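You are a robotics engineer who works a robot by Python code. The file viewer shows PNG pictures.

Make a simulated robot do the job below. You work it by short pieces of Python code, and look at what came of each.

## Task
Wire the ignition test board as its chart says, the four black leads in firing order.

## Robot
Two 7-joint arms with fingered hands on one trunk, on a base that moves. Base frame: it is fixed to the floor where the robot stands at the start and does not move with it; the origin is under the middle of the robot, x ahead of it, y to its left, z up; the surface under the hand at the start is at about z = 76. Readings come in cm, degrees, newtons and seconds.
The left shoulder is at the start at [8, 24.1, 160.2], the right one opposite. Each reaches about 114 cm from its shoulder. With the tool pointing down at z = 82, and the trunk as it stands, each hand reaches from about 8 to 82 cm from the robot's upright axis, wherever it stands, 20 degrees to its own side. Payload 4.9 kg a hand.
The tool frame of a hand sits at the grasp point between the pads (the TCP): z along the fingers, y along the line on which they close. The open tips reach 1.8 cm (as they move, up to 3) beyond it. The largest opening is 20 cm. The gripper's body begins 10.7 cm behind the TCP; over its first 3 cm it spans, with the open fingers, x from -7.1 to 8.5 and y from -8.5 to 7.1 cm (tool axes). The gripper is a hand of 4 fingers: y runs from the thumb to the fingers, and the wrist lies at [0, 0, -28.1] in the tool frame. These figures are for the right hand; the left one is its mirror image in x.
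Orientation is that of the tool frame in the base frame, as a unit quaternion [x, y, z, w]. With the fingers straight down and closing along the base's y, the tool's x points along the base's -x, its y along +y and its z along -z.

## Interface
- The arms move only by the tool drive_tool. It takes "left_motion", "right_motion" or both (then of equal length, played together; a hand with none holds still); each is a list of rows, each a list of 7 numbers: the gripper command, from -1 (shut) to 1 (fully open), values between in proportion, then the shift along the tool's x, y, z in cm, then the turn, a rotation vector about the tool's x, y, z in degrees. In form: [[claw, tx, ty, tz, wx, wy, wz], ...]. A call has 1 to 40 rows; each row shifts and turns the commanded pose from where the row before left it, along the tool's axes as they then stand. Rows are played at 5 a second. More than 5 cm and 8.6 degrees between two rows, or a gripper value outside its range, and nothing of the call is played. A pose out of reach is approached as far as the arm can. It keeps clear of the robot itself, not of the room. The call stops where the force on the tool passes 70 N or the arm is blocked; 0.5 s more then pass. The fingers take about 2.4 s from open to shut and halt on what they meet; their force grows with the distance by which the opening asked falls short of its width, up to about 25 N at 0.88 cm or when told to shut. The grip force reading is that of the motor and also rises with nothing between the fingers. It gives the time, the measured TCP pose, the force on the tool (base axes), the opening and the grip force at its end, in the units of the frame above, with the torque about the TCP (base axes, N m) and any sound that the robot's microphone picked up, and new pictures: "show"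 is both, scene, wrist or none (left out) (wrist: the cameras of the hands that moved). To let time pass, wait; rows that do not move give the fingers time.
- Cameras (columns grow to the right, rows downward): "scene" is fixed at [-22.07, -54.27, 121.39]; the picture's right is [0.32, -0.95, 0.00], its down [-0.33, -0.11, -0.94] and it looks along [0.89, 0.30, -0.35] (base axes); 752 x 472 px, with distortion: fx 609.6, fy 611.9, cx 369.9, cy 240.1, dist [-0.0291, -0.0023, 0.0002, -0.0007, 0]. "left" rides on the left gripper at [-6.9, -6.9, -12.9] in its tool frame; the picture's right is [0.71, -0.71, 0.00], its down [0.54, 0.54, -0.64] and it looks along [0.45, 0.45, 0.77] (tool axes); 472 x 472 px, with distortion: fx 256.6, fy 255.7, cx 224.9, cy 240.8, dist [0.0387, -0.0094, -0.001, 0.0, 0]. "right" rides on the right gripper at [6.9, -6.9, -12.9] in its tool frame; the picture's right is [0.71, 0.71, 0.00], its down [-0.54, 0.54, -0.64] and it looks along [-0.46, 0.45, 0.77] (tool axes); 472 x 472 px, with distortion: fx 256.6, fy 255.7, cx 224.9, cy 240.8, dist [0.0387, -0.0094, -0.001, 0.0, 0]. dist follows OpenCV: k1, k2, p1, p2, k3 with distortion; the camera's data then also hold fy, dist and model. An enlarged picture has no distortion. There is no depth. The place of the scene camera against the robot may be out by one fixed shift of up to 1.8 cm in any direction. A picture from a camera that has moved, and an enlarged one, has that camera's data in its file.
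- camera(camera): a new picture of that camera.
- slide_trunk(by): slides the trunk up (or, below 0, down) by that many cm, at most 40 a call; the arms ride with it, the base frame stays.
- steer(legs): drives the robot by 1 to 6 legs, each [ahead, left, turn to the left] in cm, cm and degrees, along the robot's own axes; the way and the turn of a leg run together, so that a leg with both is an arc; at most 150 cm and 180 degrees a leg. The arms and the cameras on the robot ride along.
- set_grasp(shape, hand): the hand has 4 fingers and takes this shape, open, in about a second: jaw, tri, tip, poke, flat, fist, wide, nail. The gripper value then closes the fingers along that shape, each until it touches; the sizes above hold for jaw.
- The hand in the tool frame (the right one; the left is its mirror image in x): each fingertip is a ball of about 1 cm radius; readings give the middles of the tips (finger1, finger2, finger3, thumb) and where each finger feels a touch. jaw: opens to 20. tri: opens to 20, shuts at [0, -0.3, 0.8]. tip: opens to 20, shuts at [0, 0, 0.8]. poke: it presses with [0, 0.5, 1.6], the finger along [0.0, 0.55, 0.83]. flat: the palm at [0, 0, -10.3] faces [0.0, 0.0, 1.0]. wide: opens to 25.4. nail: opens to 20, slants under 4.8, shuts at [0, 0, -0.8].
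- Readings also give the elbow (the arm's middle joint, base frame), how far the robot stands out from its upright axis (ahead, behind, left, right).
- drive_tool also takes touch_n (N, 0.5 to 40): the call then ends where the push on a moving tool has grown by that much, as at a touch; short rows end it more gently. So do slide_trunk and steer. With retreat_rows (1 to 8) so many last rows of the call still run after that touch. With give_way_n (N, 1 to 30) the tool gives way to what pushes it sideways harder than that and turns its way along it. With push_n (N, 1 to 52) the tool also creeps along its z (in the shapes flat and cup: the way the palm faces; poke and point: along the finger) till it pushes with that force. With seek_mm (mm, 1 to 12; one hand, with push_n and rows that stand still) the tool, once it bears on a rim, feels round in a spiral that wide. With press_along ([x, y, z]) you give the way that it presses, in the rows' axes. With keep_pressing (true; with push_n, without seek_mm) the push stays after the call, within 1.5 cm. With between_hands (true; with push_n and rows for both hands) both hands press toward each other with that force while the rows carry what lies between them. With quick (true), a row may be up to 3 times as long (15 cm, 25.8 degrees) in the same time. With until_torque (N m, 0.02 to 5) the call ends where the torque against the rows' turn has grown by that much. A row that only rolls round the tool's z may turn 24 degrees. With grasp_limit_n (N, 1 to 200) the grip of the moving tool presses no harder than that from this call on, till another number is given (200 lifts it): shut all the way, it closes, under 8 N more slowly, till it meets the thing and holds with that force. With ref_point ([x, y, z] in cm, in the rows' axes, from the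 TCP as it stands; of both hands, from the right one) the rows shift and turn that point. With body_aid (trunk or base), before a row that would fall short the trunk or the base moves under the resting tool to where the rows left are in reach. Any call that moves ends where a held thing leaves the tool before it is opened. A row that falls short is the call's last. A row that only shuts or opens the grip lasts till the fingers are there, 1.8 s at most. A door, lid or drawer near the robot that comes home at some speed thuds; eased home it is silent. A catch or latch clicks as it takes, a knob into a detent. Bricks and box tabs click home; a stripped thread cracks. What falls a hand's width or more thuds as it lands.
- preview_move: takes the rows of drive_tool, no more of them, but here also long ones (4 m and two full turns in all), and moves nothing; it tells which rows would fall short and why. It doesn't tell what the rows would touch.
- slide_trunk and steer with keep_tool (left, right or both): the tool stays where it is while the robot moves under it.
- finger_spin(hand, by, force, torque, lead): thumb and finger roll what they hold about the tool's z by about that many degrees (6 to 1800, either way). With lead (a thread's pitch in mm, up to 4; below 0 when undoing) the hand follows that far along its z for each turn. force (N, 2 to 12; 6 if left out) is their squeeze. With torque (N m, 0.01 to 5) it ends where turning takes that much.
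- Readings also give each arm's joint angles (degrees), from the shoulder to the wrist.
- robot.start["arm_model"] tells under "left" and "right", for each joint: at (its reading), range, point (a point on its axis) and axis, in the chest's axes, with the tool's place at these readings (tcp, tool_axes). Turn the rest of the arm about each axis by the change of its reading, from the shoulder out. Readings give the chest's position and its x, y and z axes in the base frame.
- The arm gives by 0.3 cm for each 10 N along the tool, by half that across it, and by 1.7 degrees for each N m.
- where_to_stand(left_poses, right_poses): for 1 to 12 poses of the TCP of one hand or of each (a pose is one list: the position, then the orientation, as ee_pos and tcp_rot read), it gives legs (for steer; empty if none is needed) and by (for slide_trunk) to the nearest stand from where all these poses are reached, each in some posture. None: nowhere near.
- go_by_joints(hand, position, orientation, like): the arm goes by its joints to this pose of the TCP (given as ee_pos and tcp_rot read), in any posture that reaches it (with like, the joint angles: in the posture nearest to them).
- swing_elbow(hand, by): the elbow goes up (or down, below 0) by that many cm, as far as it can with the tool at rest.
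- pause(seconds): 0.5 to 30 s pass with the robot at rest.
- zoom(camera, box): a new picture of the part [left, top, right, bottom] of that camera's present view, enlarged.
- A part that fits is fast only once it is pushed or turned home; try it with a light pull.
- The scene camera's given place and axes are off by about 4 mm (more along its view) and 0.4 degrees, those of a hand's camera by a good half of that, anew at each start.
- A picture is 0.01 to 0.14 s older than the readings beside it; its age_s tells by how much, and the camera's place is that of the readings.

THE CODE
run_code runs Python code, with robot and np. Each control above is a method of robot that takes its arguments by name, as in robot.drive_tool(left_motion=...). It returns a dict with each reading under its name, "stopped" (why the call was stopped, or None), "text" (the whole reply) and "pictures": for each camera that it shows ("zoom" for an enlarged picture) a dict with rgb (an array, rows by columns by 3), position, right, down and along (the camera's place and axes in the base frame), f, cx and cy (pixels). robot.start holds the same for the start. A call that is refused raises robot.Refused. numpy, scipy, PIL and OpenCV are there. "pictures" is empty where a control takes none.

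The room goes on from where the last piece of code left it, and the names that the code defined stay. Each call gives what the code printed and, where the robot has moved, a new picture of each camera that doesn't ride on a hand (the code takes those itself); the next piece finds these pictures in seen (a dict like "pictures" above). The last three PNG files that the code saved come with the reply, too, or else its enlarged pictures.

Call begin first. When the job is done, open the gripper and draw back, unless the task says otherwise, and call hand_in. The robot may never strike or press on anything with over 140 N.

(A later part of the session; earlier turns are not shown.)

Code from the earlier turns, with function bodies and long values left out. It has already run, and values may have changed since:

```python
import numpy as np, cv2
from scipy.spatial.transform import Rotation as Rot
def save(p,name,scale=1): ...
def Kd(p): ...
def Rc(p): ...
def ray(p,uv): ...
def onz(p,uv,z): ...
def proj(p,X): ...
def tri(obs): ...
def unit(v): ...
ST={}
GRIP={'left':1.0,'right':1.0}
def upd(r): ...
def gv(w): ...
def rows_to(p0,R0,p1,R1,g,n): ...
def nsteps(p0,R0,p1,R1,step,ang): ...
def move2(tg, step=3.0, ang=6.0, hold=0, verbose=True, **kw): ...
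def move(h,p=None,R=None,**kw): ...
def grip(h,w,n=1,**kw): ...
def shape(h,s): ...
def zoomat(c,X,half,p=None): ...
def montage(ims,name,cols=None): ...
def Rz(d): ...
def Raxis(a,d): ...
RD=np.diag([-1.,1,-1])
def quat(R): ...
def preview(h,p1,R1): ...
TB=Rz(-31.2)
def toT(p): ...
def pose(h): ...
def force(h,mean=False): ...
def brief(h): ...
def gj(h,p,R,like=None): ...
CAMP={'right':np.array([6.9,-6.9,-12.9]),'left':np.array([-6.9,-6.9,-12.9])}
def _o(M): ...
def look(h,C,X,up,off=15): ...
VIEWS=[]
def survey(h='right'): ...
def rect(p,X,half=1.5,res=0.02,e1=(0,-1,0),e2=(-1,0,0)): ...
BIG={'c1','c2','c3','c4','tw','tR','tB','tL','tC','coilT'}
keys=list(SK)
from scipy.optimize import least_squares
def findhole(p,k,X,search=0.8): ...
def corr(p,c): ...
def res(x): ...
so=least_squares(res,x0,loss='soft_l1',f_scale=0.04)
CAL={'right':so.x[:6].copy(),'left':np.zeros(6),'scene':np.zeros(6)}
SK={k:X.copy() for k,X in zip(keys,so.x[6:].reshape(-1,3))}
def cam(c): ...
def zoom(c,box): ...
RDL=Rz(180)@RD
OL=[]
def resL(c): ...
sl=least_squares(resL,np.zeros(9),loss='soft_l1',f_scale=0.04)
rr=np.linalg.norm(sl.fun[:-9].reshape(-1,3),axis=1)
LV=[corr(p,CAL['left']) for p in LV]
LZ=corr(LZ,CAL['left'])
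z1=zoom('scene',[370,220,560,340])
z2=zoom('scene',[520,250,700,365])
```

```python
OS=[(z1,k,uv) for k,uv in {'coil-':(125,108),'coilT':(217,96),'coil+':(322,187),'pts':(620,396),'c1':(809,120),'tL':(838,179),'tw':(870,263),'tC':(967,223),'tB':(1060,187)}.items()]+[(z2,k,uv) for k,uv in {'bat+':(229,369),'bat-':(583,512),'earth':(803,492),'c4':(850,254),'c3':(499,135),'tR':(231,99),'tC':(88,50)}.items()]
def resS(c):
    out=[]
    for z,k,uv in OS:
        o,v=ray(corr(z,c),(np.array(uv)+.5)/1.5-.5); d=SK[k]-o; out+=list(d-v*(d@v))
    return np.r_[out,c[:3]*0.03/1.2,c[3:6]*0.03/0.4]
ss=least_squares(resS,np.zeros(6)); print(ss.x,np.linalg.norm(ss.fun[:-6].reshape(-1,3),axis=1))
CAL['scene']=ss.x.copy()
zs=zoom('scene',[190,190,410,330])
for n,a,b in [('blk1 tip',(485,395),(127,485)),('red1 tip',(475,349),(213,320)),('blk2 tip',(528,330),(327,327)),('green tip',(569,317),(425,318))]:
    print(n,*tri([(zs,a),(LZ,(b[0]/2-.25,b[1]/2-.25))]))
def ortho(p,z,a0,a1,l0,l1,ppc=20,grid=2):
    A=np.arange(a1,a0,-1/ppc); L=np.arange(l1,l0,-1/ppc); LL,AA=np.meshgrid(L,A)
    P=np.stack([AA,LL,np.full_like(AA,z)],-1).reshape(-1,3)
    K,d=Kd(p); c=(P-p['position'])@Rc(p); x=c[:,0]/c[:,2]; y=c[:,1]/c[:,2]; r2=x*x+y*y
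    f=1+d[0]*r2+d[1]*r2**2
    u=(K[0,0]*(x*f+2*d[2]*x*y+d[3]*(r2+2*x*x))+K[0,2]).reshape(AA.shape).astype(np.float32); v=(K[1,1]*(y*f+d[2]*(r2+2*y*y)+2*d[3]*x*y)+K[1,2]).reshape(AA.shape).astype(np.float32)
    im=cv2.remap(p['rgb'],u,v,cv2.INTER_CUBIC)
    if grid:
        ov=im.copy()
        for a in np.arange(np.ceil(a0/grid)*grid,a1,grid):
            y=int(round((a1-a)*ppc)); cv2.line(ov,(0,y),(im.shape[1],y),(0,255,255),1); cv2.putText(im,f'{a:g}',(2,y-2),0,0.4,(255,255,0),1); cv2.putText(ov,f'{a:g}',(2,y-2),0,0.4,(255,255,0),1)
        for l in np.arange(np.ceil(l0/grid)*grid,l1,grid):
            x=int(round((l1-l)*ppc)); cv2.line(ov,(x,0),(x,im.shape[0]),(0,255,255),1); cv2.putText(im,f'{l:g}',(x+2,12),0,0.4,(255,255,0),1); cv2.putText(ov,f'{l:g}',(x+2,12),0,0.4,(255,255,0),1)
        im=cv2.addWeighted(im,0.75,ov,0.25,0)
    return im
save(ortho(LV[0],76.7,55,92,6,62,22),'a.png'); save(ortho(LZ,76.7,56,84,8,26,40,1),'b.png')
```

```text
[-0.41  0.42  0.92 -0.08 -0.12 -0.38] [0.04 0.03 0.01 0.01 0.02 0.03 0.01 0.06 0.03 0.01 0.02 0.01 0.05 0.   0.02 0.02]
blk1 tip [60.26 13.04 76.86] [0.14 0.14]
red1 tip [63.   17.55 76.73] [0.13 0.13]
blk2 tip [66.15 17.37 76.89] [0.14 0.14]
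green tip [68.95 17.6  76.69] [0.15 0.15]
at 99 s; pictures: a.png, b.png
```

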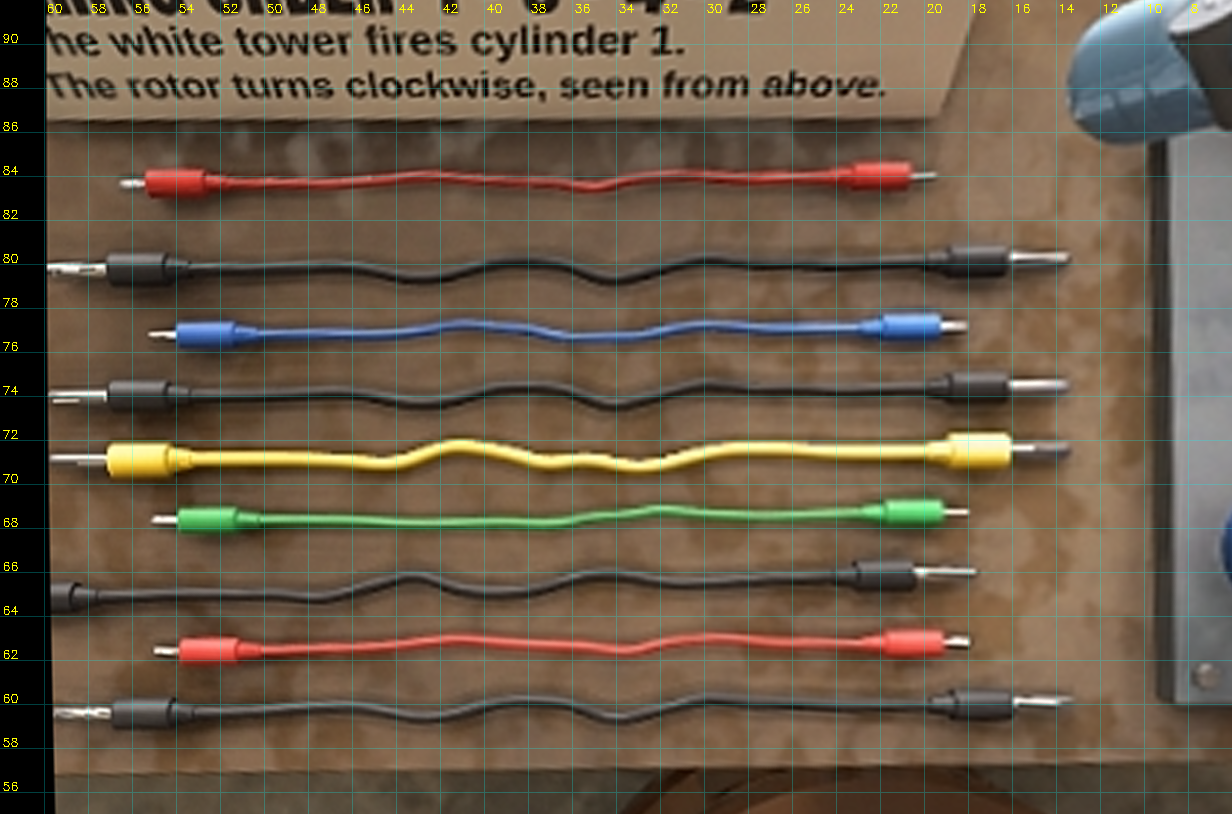

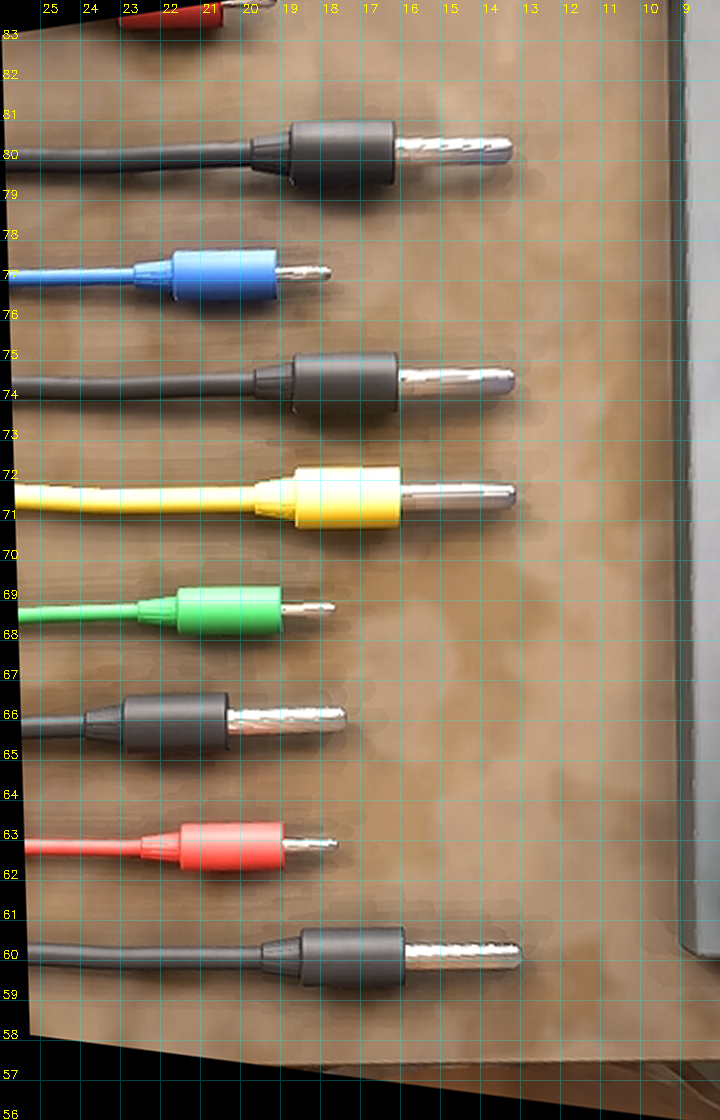

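```python
lib4 = r'''
BOX={'table':([57.4,-37,72],[107,160,76.0]),'board':([60.1,-33.5,76],[91.5,9.1,77.7]),'battery':([62.3,-31.6,77],[69.9,-19.3,86.1]),
'fuse':([61.6,-15.3,77],[66.7,-6.0,80.9]),'plate':([64.4,-1.0,86.1],[68.3,8.5,87.7]),'points':([72.4,-8,77],[74.7,-3.5,81.9]),'block':([85.4,-28.3,77],[89.7,5.3,83.3]),
'tray':([66,62,76],[82,80,79.5]),'case':([60,84,76],[78,105,90]),'window':([112,-80,60],[120,160,200])}
CYL={'coil':(66.4,3.7,2.6,86.1),'dist':(77.35,-11.5,4.9,86.4)}
def d_box(P,lo,hi):
    q=np.maximum(np.array(lo)-P,P-np.array(hi)); return np.linalg.norm(np.maximum(q,0),axis=1)+np.minimum(q.max(1),0)
def d_cyl(P,x,y,r,top):
    q=np.stack([np.hypot(P[:,0]-x,P[:,1]-y)-r,P[:,2]-top],1); return np.linalg.norm(np.maximum(q,0),axis=1)+np.minimum(q.max(1),0)
PLUGGED={}
def env_d(P,skip=()):
    D={}
    for k,(lo,hi) in BOX.items(): D[k]=d_box(P,lo,hi)
    for k,c in CYL.items(): D[k]=d_cyl(P,*c)
    for k,X in SK.items():
        if k in('fin','fout'): continue
        D[k]=d_cyl(P,X[0],X[1],0.75 if k in('pts','coil+','coil-') else 1.0,X[2])
    for k in PLUGGED:
        X=SK[k]; D['plug_'+k]=d_cyl(P,X[0],X[1],0.75 if k in BIG else 0.6,X[2]+3.6)
    e=unit([14.9,0,27.5]); n=np.array([-e[2],0,e[0]]); Q=P-np.array([86.4,0,76]); Q=np.stack([Q@e,Q[:,1],Q@n],1)
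    D['chart']=np.minimum(d_box(Q,[0,18.5,-0.5],[31.5,59.5,0]),d_box(P,[96,19,76],[106,59,90]))
    return {k:v for k,v in D.items() if k not in skip}
def hand_spheres(h,p,R,w,elbow=None):
    a=1+w/2; S=[]
    t=np.clip((a-2.2)/8.8,-0.2,1)
    pts=[(a,0.8,1.05),(3.7+t*6.8 if a>2.2 else a+1.5,-1.2-0.3*t,1.0),(5.9+t*3.5,-4.65-0.6*t,1.2),(5.6,-11.5,1.4)]
    for d in [(1,0),(0,1),(-1,0),(0,-1)]:
        for (r0,z0,s0),(r1,z1,s1) in zip(pts[:-1],pts[1:]):
            for f in np.linspace(0,1,5):
                r=r0+f*(r1-r0); S.append([d[0]*r,d[1]*r,z0+f*(z1-z0),s0+f*(s1-s0)])
    for an in np.arange(0,360,30): S.append([4.2*np.cos(np.radians(an)),4.2*np.sin(np.radians(an)),-13.6,3.0])
    for z in(-18,-21,-24.5,-28): S.append([0,0,z,5.0])
    c=CAMP[h]; S.append([c[0]*1.07,c[1]*1.07,c[2]-1,2.2])
    S=np.array(S); P=p+S[:,:3]@R.T; r=S[:,3]
    if elbow is not None:
        W=p-28.1*R[:,2]; F=np.array([W+f*(elbow-W) for f in np.linspace(0.1,1,10)]); P=np.r_[P,F]; r=np.r_[r,np.full(10,5.5)]
    return P,r
def clear(h,p,R,w=None,skip=(),n=3):
    w=(GRIP[h]+1)*10 if w is None else w
    P,r=hand_spheres(h,np.array(p,float),R,w); D=env_d(P,skip)
    return sorted([(round(float((v-r).min()),2),k) for k,v in D.items()])[:n]
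def hh(pl,Rl,pr,Rr,wl=None,wr=None):
    wl=(GRIP['left']+1)*10 if wl is None else wl; wr=(GRIP['right']+1)*10 if wr is None else wr
    A,a=hand_spheres('left',np.array(pl,float),Rl,wl); B,b=hand_spheres('right',np.array(pr,float),Rr,wr)
    return float((np.linalg.norm(A[:,None]-B[None],axis=2)-a[:,None]-b[None]).min())
def interp(p0,R0,p1,R1,f):
    return p0+f*(p1-p0), R0@Rot.from_rotvec(f*Rot.from_matrix(R0.T@R1).as_rotvec()).as_matrix()
def pathclear(tg,skip=()):
    cur={h:pose(h) for h in('left','right')}; end={h:(cur[h][0] if h not in tg or tg[h][0] is None else np.array(tg[h][0],float),cur[h][1] if h not in tg or tg[h][1] is None else tg[h][1]) for h in cur}
    worst=(99,'')
    for f in np.linspace(0.05,1,20):
        Q={h:interp(*cur[h],*end[h],f) for h in cur}
        for h in tg:
            c=clear(h,*Q[h],skip=skip,n=1)[0]; worst=min(worst,(c[0],h+' '+c[1]+f' f={f:.2f}'))
        worst=min(worst,(round(hh(*Q['left'],*Q['right']),2),f'hands f={f:.2f}'))
    return worst
def smove(tg,margin=1.0,skip=(),**kw):
    w=pathclear(tg,skip)
    if w[0]<margin: raise RuntimeError(f'path not clear {w}')
    r=move2(tg,**kw)
    if r['stopped'] and 'touch_n' not in kw: raise RuntimeError(r['stopped'])
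    return r
def overlay(p,scale=2):
    im=cv2.resize(p['rgb'],None,fx=scale,fy=scale,interpolation=cv2.INTER_CUBIC)
    def pl(P,col=(0,255,0)):
        P=np.array(P,float)
        if ((P-p['position'])@p['along']<3).any(): return
        cv2.polylines(im,[np.int32((proj(p,P)+.5)*scale)],False,col,1)
    for k,(lo,hi) in BOX.items():
        if k in('window','table'): continue
        pl([[lo[0],lo[1],hi[2]],[hi[0],lo[1],hi[2]],[hi[0],hi[1],hi[2]],[lo[0],hi[1],hi[2]],[lo[0],lo[1],hi[2]]])
    for k,(x,y,r,t) in CYL.items(): pl([[x+r*np.cos(a),y+r*np.sin(a),t] for a in np.linspace(0,6.283,30)])
    pl([[86.4,18.5,76],[86.4,59.5,76],[101.4,59.5,103.7],[101.4,18.5,103.7],[86.4,18.5,76]])
    pl([[57.4,l,76] for l in np.linspace(-37,70,20)])
    for h in('left','right'):
        P,r=hand_spheres(h,*pose(h),ST[h+'_grip_width'])
        for X,s in zip(P,r):
            d=(X-p['position'])@p['along']
            if d>30: cv2.circle(im,tuple(int(v) for v in (proj(p,X)+.5)*scale),int(s*p['f']/d*scale),(255,255,0),1)
    return im
'''
open('lib4.py','w').write(lib4); exec(lib4)
save(overlay(cam('scene')),'a.png'); save(overlay(cam('left')),'b.png')
```

```text
at 99 s; pictures: a.png, b.png
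```

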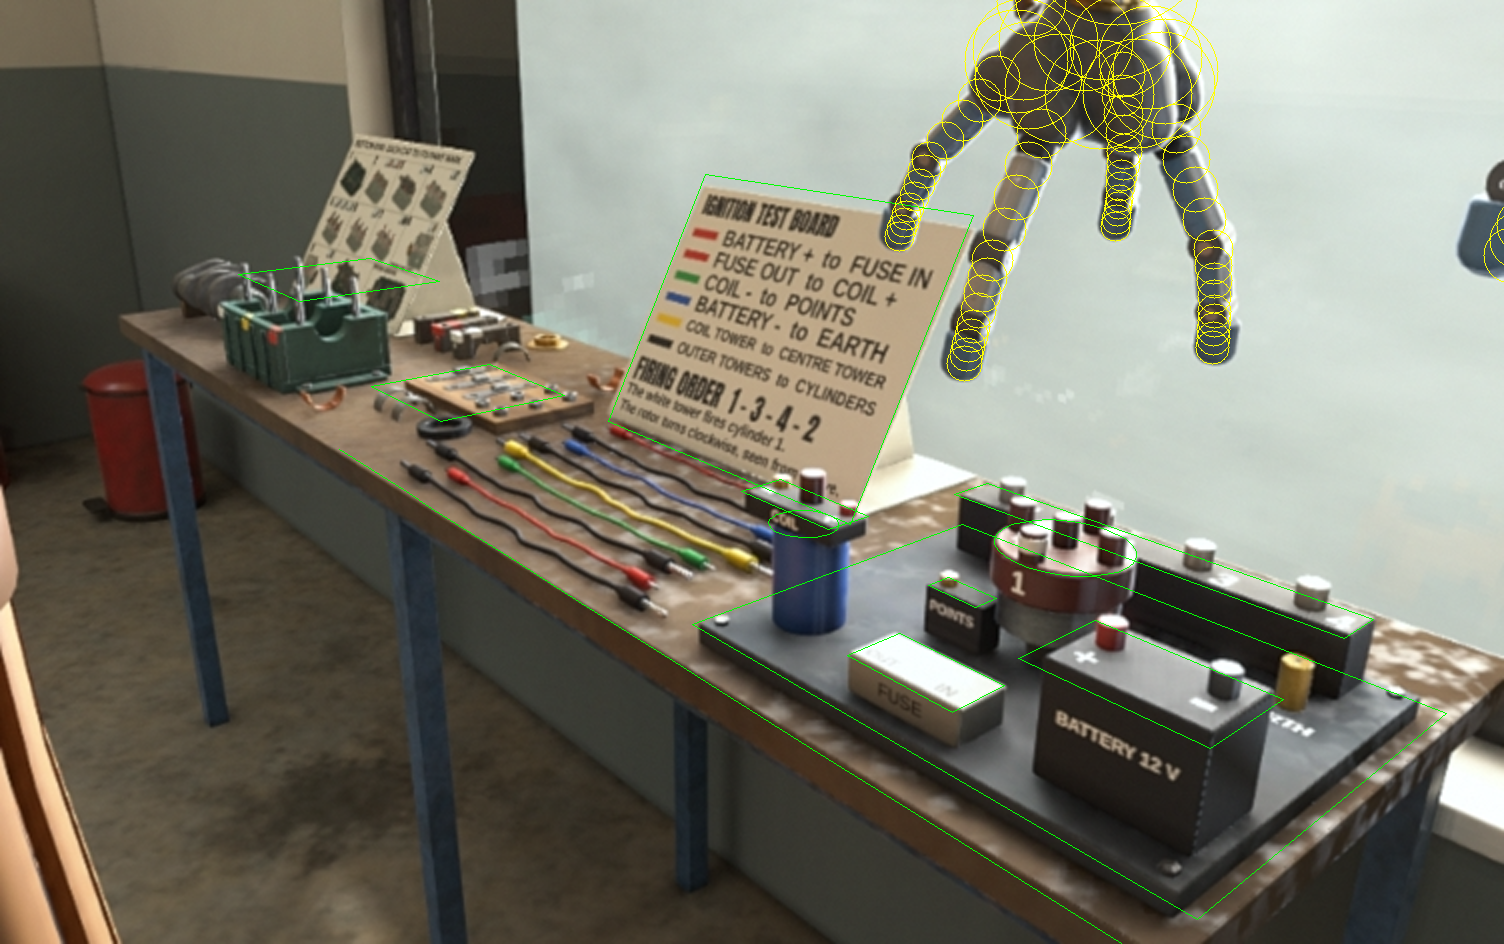

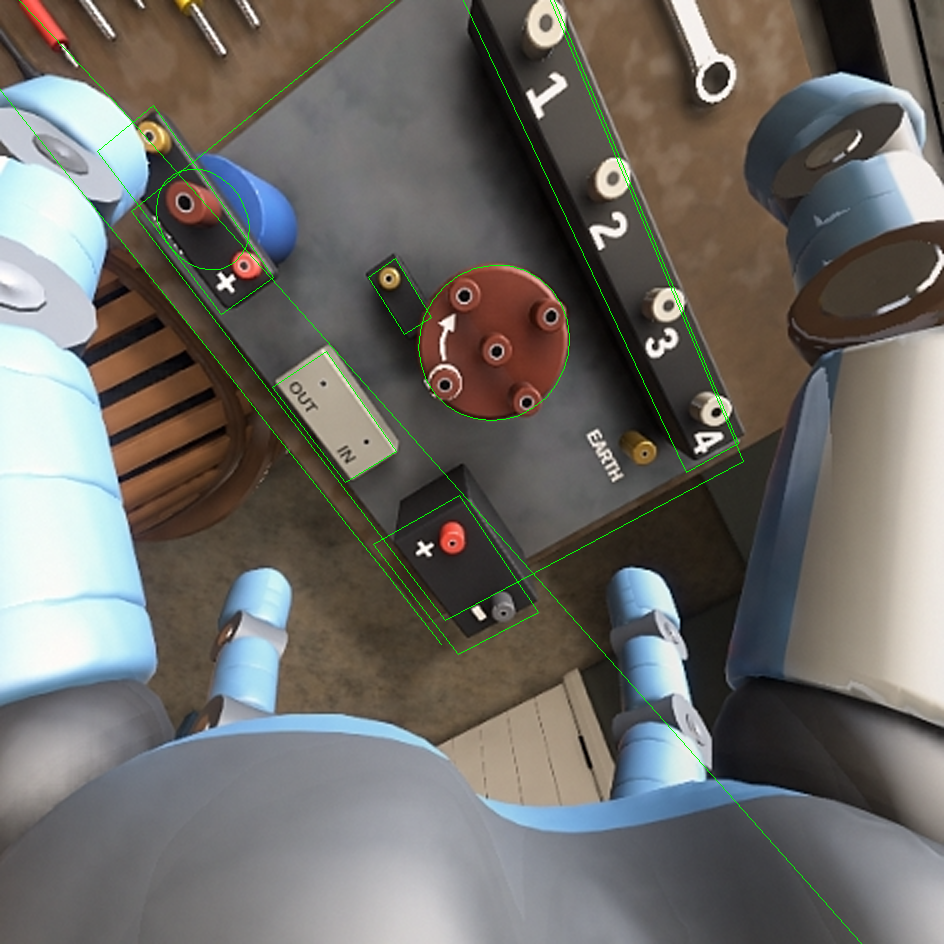

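```python
BOX['battery']=([63.2,-30.6,77],[69.7,-20.2,86.1]); BOX['board']=([60.1,-32.3,76],[91.3,9.1,77.7]); BOX['fuse']=([61.8,-15.3,77],[66.8,-5.9,80.9])
UT={'right':np.array([1,-1,0.])/2**.5,'left':np.array([-1,-1,0.])/2**.5}
ZT=np.array([0,0,1.])
def RG(h,u,z=(0,0,-1)):
    z=unit(z); u=np.array(u,float); u=unit(u-z*(u@z))
    A=np.array([u,np.cross(z,u),z]).T; B=np.array([UT[h],np.cross(ZT,UT[h]),ZT]).T
    return A@B.T
smove({'left':([64,52,110],RG('left',[0,1,0]))})
grip('right',3.0)
smove({'right':([64,-10,108],RG('right',[0,-1,0]))})
smove({'right':([62.85,22.05,100],None)})
smove({'right':([62.85,22.05,81],None)},hold=2)
print(ST['right_fingertips'])
p=cam('right'); save(p,'a.png',2); save(zoomat('scene',[62.85,21,79],40),'b.png')
```

```text
left p=[ 64.29  52.   109.89] F=[ 0.79  0.24 -0.8 ] w=19.95 gf=0.0 q=[84.5, 67.8, -121.0, 110.1, 56.3, -71.4, -98.3] err=0.31cm 0.7deg
right p=[ 63.92 -10.11 107.86] F=[-0.69  0.75  0.6 ] w=2.91 gf=0.1 q=[66.4, 49.3, -118.2, 114.2, 41.8, -86.9, -74.9] err=0.19cm 0.5deg
right p=[ 62.72  21.91 100.45] F=[ 0.86 -0.07  0.5 ] w=2.91 gf=0.0 q=[12.3, 34.0, -89.9, 85.0, 33.9, -86.4, -60.0] err=0.49cm 0.4deg
right p=[62.87 22.08 80.96] F=[-0.5   0.05 -0.3 ] w=2.91 gf=0.1 q=[-12.1, 32.5, -81.0, 42.9, 39.5, -56.2, -68.2] err=0.06cm 0.5deg
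[[2.42, 0.01, 0.73], [-0.01, 2.38, 0.76], [-2.4, 0.01, 0.85], [0.08, -2.5, 0.83]]
at 118 s; pictures: scene, a.png, b.png
```

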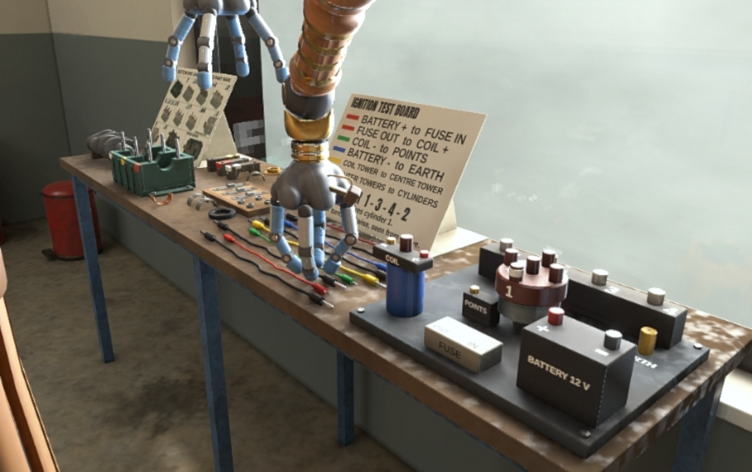

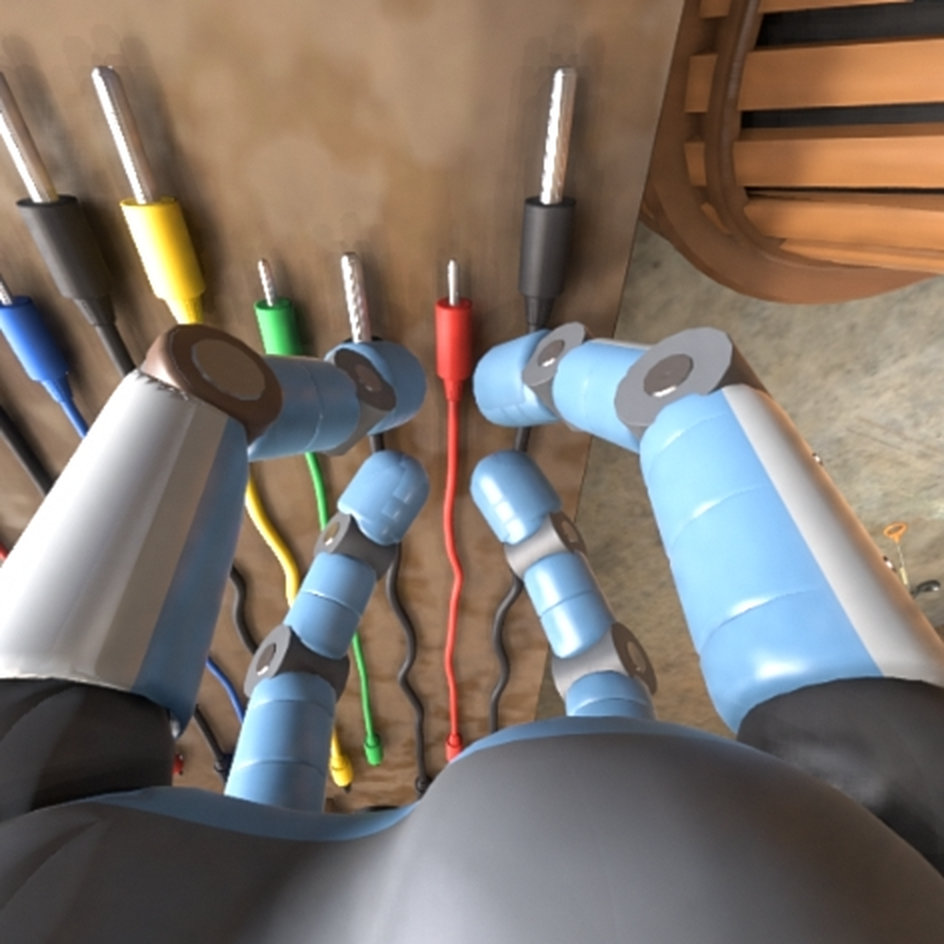

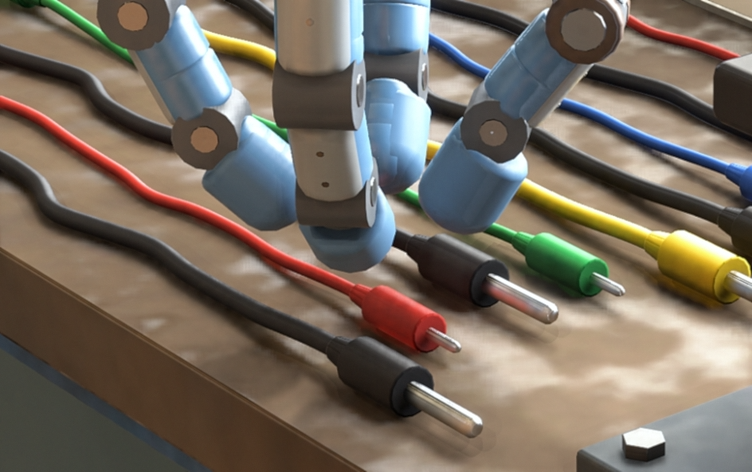

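```python
r=move('right',[62.8,22.05,77.5],step=0.25,touch_n=3); print(r['text'])
p=cam('right'); save(zoom('right',[145,100,305,260]),'a.png',1.5); save(zoomat('scene',[62.85,21,78],40),'b.png')
```

```text
STOPPED stopped in row 11 (right hand): the force on the tool changed by as much as was asked; the commanded pose now lies on the row's line, as far along as the tool got
right p=[63.04 22.12 78.37] F=[0.45 0.04 0.2 ] w=3.01 gf=0.0 q=[-20.6, 33.6, -77.0, 31.9, 44.2, -50.3, -71.8] err=0.91cm 0.2deg
time: 120.5
left_ee_pos: [81.97, 11.41, 109.78]
left_tcp_rot: [0.784, -0.621, 0.001, -0.002]
left_wrist_force: [-0.2, -0.2, -0.4]
left_moment: [0.03, 0.01, 0.0]
left_grip_width: 19.95
left_grip_force: 0.0
left_shape: jaw
left_fingertips: [[-11.0, 0.04, 0.77], [0.02, 10.99, 0.8], [11.01, -0.03, 0.83], [-0.04, -10.99, 0.8]]
left_joint angles: [84.5, 67.8, -121.1, 110.5, 56.1, -71.6, -98.0]
left_elbow: [64.05, 45.57, 153.3]
right_ee_pos: [65.38, -13.74, 78.37]
right_tcp_rot: [-0.122, 0.993, -0.004, -0.002]
right_wrist_force: [0.4, -0.2, 0.2]
right_moment: [0.0, -0.01, -0.02]
right_grip_width: 3.01
right_grip_force: 0.0
right_shape: jaw
right_fingertips: [[2.42, 0.01, 0.73], [-0.01, 2.38, 0.76], [-2.4, 0.01, 0.85], [0.08, -2.5, 0.83]]
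right_joint angles: [-20.6, 33.6, -77.0, 31.9, 44.2, -50.3, -71.8]
right_elbow: [38.22, -26.72, 135.78]
right joints allow a turn about the tool's z of: [250.0, -100.0]
trunk travel left (down, up): [-74.0, 10.0]
robot x, y, heading: [18.17, -1.65, -30.5]
stands out: [57.9, 30.0, 73.4, 33.7]
chest position: [18.61, -1.4, 172.11]
chest axes: [[0.859, -0.512, -0.0034], [0.512, 0.859, -0.0027], [0.0043, 0.0006, 1.0]]
stopped in row 11 (right hand): the force on the tool changed by as much as was asked; the commanded pose now lies on the row's line, as far along as the tool got
at 121 s; pictures: scene, a.png, b.png
```

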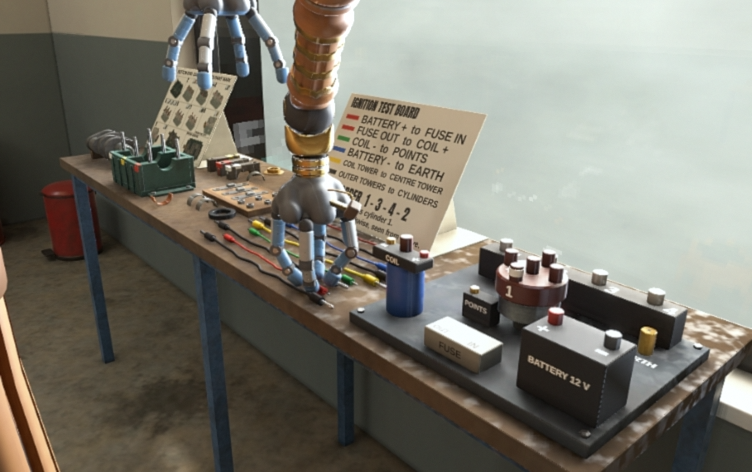

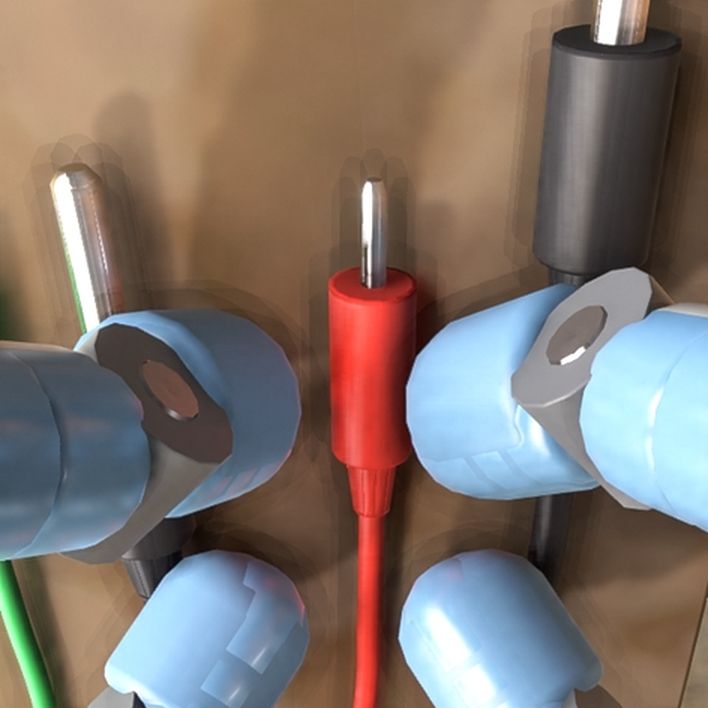

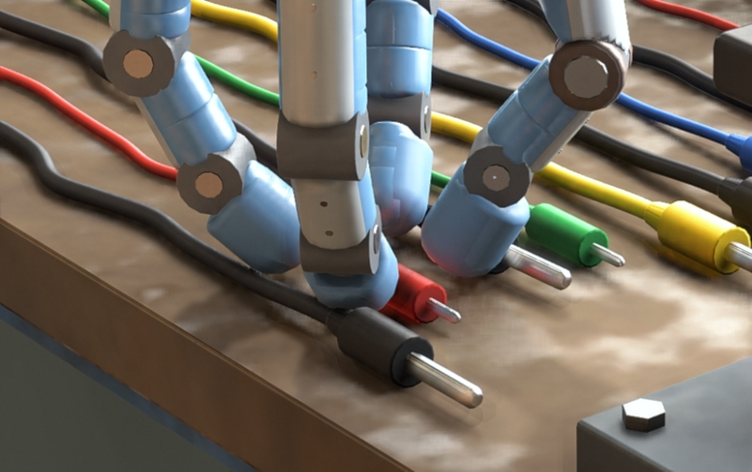

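```python
move('right',[62.85,22.05,81],RG('right',[0,-1,0]))
r=upd(robot.slide_trunk(by=-10,keep_tool='both')); print(r['stopped'],brief('right'),brief('left'))
move('right',[62.85,22.05,78.6],RG('right',[0,-1,0]),step=1,hold=2)
for i in range(4):
    r=move('right',[62.85,22.05,77.3],RG('right',[0,-1,0]),step=0.15,touch_n=5)
    r=upd(robot.pause(seconds=0.6)); print(force('right',True),[ (k,r[k]) for k in r if 'touch' in k or 'feel' in k])
    if force('right',True)[2]>2.5: break
print(r['text'])
save(zoom('right',[145,100,305,260]),'a.png',1.5); save(zoomat('scene',[62.85,21,78],40),'b.png')
```

```text
right p=[62.42 22.15 81.08] F=[ 0.58  0.59 -1.2 ] w=2.93 gf=0.1 q=[-10.4, 30.4, -77.7, 45.6, 35.6, -57.9, -69.3] err=0.45cm 0.3deg
None right p=[62.37 22.18 81.11] F=[-1.11 -0.09  0.1 ] w=2.93 gf=0.1 q=[5.6, 27.9, -82.2, 69.9, 28.5, -75.6, -66.8] left p=[ 64.17  52.25 109.82] F=[-0.29  0.29  0.7 ] w=19.95 gf=0.0 q=[85.7, 74.3, -114.2, 119.7, 63.3, -78.0, -95.7]
right p=[62.88 22.17 78.59] F=[-0.87 -0.3   0.5 ] w=2.93 gf=0.1 q=[1.7, 28.4, -80.6, 64.0, 29.2, -71.5, -66.8] err=0.12cm 0.4deg
STOPPED stopped in row 7 (right hand): the force on the tool changed by as much as was asked; the commanded pose now lies on the row's line, as far along as the tool got
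right p=[63.06 22.03 77.93] F=[-0.43  0.32 -0.5 ] w=3.05 gf=0.1 q=[1.0, 28.5, -80.2, 62.6, 29.4, -70.5, -67.1] err=0.66cm 0.4deg
[-0.02 -0.14  0.41] []
STOPPED stopped in row 3 (right hand): the force on the tool changed by as much as was asked; the commanded pose now lies on the row's line, as far along as the tool got
right p=[63.01 21.99 78.  ] F=[0.67 0.05 0.3 ] w=3.08 gf=0.1 q=[1.2, 28.4, -80.1, 62.6, 29.8, -70.5, -67.6] err=0.72cm 0.3deg
[-0.47  0.15  0.32] []
STOPPED stopped in row 3 (right hand): the force on the tool changed by as much as was asked; the commanded pose now lies on the row's line, as far along as the tool got
right p=[63.03 21.96 78.03] F=[-0.15 -0.33  1.1 ] w=2.89 gf=0.0 q=[1.3, 28.3, -80.0, 62.7, 29.7, -70.6, -67.6] err=0.76cm 0.3deg
[-0.4  -0.3   1.49] [('right_touch', [None, None, None, [-0.39, -2.88, 1.53]])]
STOPPED stopped in row 3 (right hand): the force on the tool changed by as much as was asked; the commanded pose now lies on the row's line, as far along as the tool got
right p=[63.03 22.   78.01] F=[-0.67 -0.05  0.6 ] w=3.12 gf=0.0 q=[1.1, 28.4, -80.2, 62.7, 29.3, -70.6, -67.6] err=0.73cm 0.5deg
[0.62 0.13 0.26] []
time: 133.6
left_ee_pos: [81.95, 11.46, 109.76]
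left_tcp_rot: [0.784, -0.621, 0.001, -0.002]
left_wrist_force: [-0.3, -0.4, 0.1]
left_mean force: [-0.27, -0.01, -0.46]
left_moment: [0.02, 0.0, -0.03]
left_grip_width: 19.95
left_grip_force: 0.1
left_shape: jaw
left_fingertips: [[-11.0, 0.04, 0.77], [0.02, 10.99, 0.8], [11.01, -0.03, 0.83], [-0.04, -10.99, 0.8]]
left_joint angles: [85.7, 74.3, -114.2, 119.6, 63.3, -78.0, -95.7]
left_elbow: [64.63, 47.82, 148.56]
right_ee_pos: [65.28, -13.82, 78.0]
right_tcp_rot: [-0.123, 0.992, -0.003, -0.001]
right_wrist_force: [-0.5, 0.4, 1.6]
right_mean force: [0.6, -0.21, 0.26]
right_moment: [-0.03, 0.01, 0.0]
right_grip_width: 3.02
right_grip_force: 0.1
right_shape: jaw
right_fingertips: [[2.42, 0.01, 0.73], [0.01, 2.52, 0.82], [-2.29, 0.02, 0.87], [0.04, -2.44, 0.8]]
right_joint angles: [1.0, 28.4, -80.2, 62.6, 29.3, -70.6, -67.6]
right_elbow: [33.28, -34.14, 123.42]
trunk travel left (down, up): [-64.1, 19.9]
robot x, y, heading: [18.16, -1.65, -30.5]
stands out: [57.9, 30.0, 75.4, 31.6]
chest position: [18.53, -1.45, 162.34]
chest axes: [[0.859, -0.512, -0.0032], [0.512, 0.859, -0.0025], [0.004, 0.0006, 1.0]]
at 134 s; pictures: scene, a.png, b.png
```

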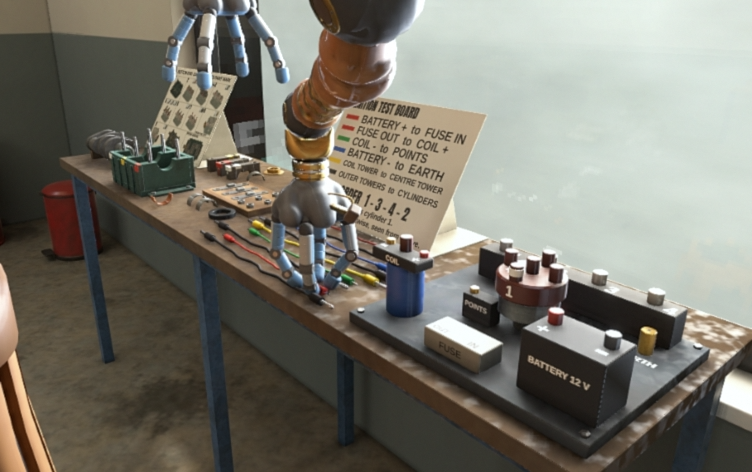

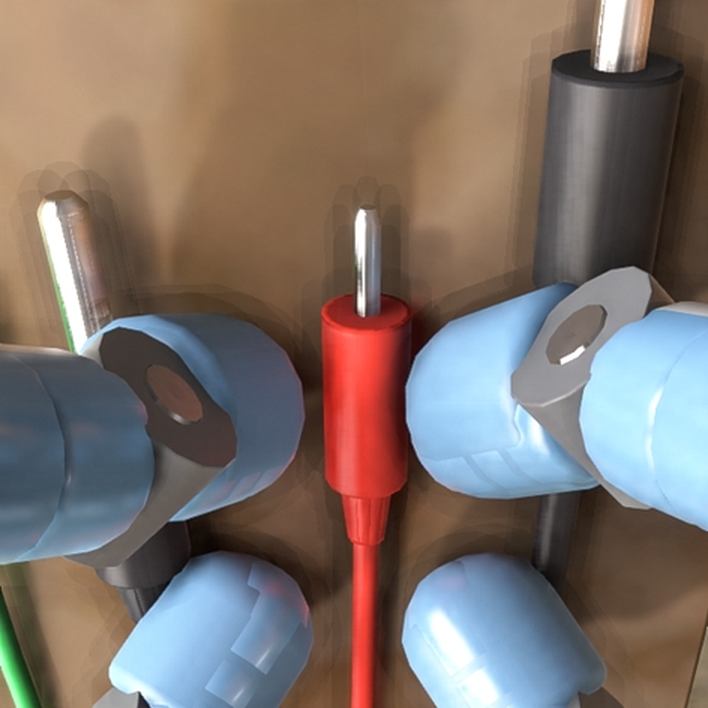

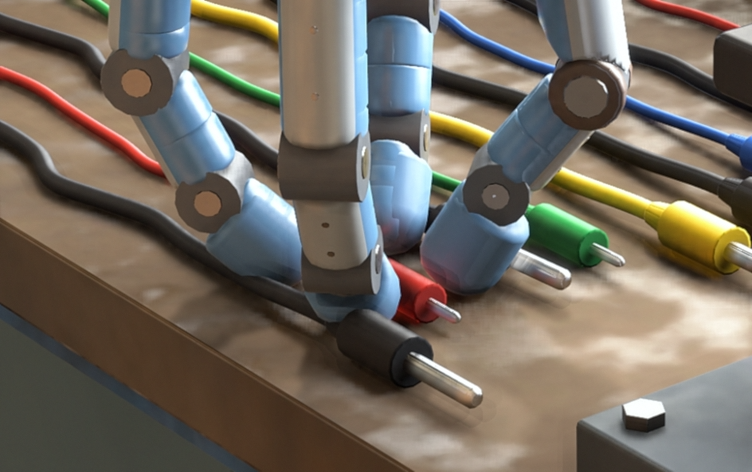

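```python
move('right',[62.85,22.05,77.97],RG('right',[0,-1,0]),hold=2)
ims=[]
for w in (2.4,2.0,1.6):
    r=grip('right',w,n=4,grasp_limit_n=200); print(w,brief('right'),r['right_fingertips'],r.get('right_touch'))
    ims.append(zoom('right',[145,100,305,260]))
montage(ims,'a.png')
```

```text
right p=[62.83 22.   77.85] F=[ 0.07 -0.31  2.8 ] w=3.05 gf=0.0 q=[1.6, 28.0, -80.1, 63.0, 29.2, -70.4, -67.5] err=0.13cm 0.4deg
2.4 right p=[62.9  22.03 77.93] F=[0.53 0.67 1.2 ] w=2.48 gf=4.1 q=[1.6, 28.0, -80.1, 63.0, 29.3, -70.3, -67.5] [[1.63, 0.11, 0.47], [-0.09, 1.54, 0.52], [-1.56, -0.05, 0.49], [0.04, -1.81, 0.68]] [[1.06, -0.37, 1.02], None, None, [0.55, -1.24, 1.0]]
2.0 right p=[62.91 21.99 77.93] F=[ 0.83 -1.37  2.2 ] w=2.24 gf=4.8 q=[1.6, 28.0, -80.1, 63.0, 29.2, -70.3, -67.5] [[1.65, 0.21, 0.49], [0.05, 1.24, 0.36], [-1.41, 0.01, 0.52], [0.04, -1.59, 0.52]] [[1.12, -0.32, 1.02], None, None, [0.45, -1.08, 0.97]]
1.6 right p=[62.91 21.99 77.93] F=[ 1.53 -0.59  1.8 ] w=2.19 gf=4.8 q=[1.6, 28.0, -80.1, 63.0, 29.2, -70.3, -67.5] [[1.65, 0.21, 0.49], [0.05, 1.24, 0.36], [-1.25, -0.02, 0.52], [0.04, -1.59, 0.52]] [[1.05, -0.34, 1.05], None, None, [0.41, -1.11, 0.98]]
at 139 s; pictures: scene, a.png
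```

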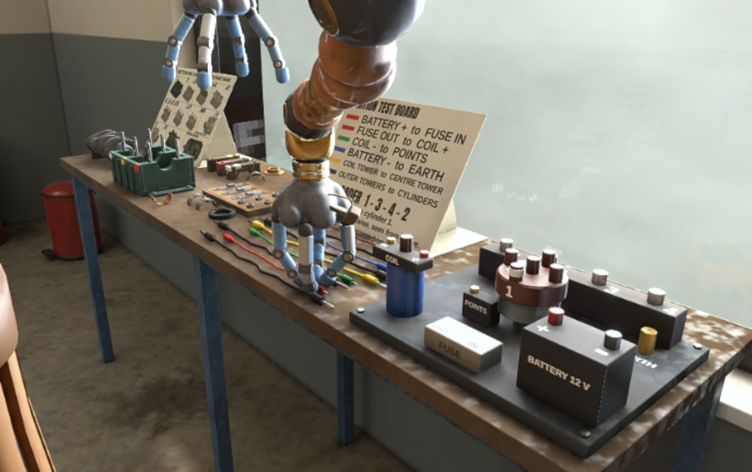

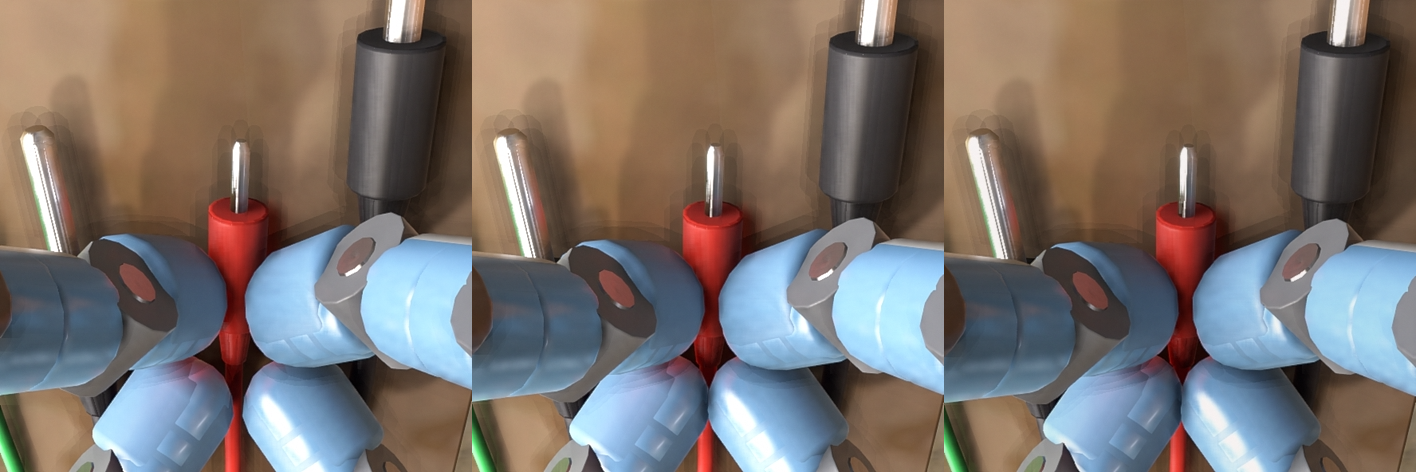

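```python
r=move('right',[62.9,22.0,80],None,step=0.5,hold=2); print(r['right_fingertips'],r.get('right_touch'),r['stopped'])
save(zoom('right',[145,100,305,260]),'a.png',1.5); save(zoomat('scene',[62.85,21,78],40),'b.png')
```

```text
STOPPED stopped in row 3 (right hand): the held thing left the tool; the commanded pose is now the measured one
right p=[62.99 22.13 78.68] F=[-0.41  0.1  -0.7 ] w=1.92 gf=16.0 q=[2.5, 27.9, -80.3, 64.6, 28.9, -71.5, -67.5] err=1.33cm 0.3deg
[[1.14, -0.02, 0.27], [-0.04, 1.17, 0.31], [-1.01, -0.04, 0.32], [0.05, -1.24, 0.42]] None stopped in row 3 (right hand): the held thing left the tool; the commanded pose is now the measured one
at 140 s; pictures: scene, a.png, b.png
```

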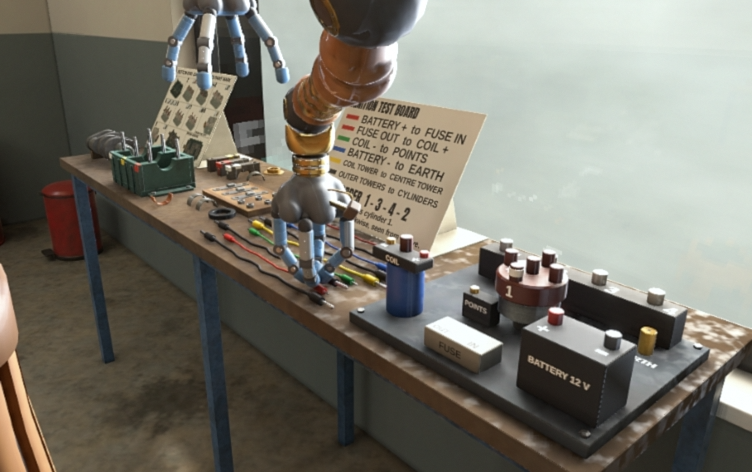

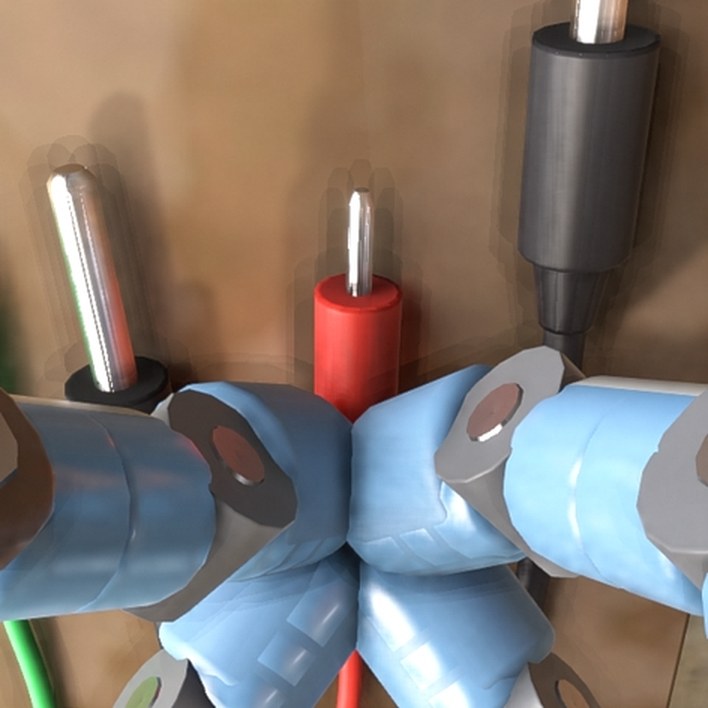

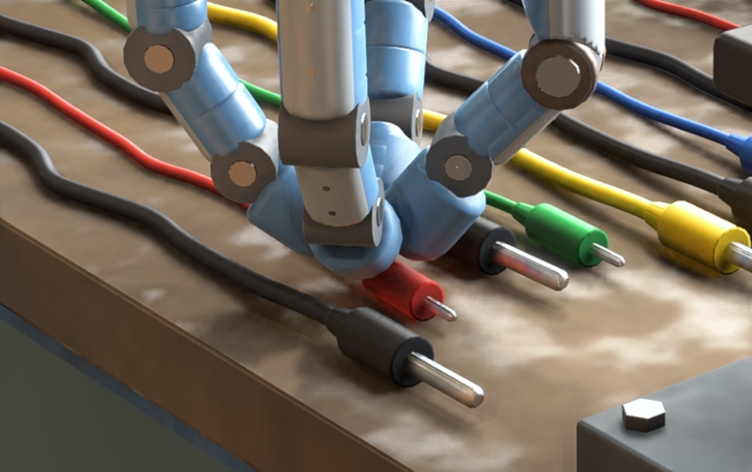

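```python
def hand_spheres(h,p,R,w,elbow=None):
    sh=ST[h+'_shape']; a=1+w/2; S=[]
    t=np.clip((a-2.2)/8.8,-0.2,1)
    pts=[(a,0.8,1.0),(3.7+t*6.8 if a>2.2 else a+1.5,-1.2-0.3*t,1.0),(5.9+t*3.5,-4.65-0.6*t,1.2),(5.6,-11.5,1.4)]
    for d in [(1,0),(0,1),(-1,0),(0,-1)]:
        q=pts
        if sh in('tip','nail') and d[0]!=0: q=[(14.6,-1.3,1.1),(13.0,-3.2,1.1),(10.3,-6.2,1.2),(5.6,-11.5,1.4)]
        elif sh=='nail' and w<4.8: q=[(a,-0.8,1.0)]+pts[1:]
        for (r0,z0,s0),(r1,z1,s1) in zip(q[:-1],q[1:]):
            for f in np.linspace(0,1,5):
                r=r0+f*(r1-r0); S.append([d[0]*r,d[1]*r,z0+f*(z1-z0),s0+f*(s1-s0)])
    for an in np.arange(0,360,30): S.append([4.2*np.cos(np.radians(an)),4.2*np.sin(np.radians(an)),-13.6,3.0])
    for z in(-18,-21,-24.5,-28): S.append([0,0,z,5.0])
    c=CAMP[h]; S.append([c[0]*1.07,c[1]*1.07,c[2]-1,2.2])
    S=np.array(S); P=p+S[:,:3]@R.T; r=S[:,3]
    return P,r
BOX['table']=([57.4,-35,72],[107,160,76.13])
XT={'right':np.array([1,0,0.]),'left':np.array([-1,0,0.])}   # camera side
def RX(h,u,z=(0,0,-1)):
    z=unit(z); u=np.array(u,float); u=unit(u-z*(u@z))
    A=np.array([u,np.cross(z,u),z]).T; B=np.array([XT[h],np.cross(ZT,XT[h]),ZT]).T
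    return A@B.T
grip('right',3.0,n=2)
smove({'right':([62.85,26,95],None)},margin=0.3)
shape('right','tip'); grip('right',2.2,n=5); print(ST['right_fingertips'])
smove({'right':([62.85,26,95],RX('right',[-0.1,-1,0]))})
print(clear('right',[62.85,20.5,78.0],RX('right',[-0.1,-1,0]),n=5))
save(ortho(cam('left'),76.7,55,92,40,90,20),'a.png'); save(cam('right'),'b.png',2)
```

```text
right p=[62.76 26.07 95.03] F=[ 0.03  0.14 -0.2 ] w=2.98 gf=0.1 q=[4.2, 32.0, -78.2, 86.1, 31.1, -92.4, -60.6] err=0.12cm 0.0deg
[[14.54, -0.04, -1.28], [0.05, 2.02, 0.81], [-14.56, 0.01, -1.29], [0.03, -2.12, 0.81]]
right p=[62.85 25.82 94.98] F=[0.5  0.53 0.5 ] w=2.18 gf=0.2 q=[5.9, 38.9, -87.7, 86.0, 38.3, -88.0, -94.4] err=0.18cm 0.5deg
[(0.07, 'table'), (0.5, 'board'), (1.79, 'coil'), (2.45, 'plate'), (3.66, 'coil-')]
at 150 s; pictures: scene, a.png, b.png
```

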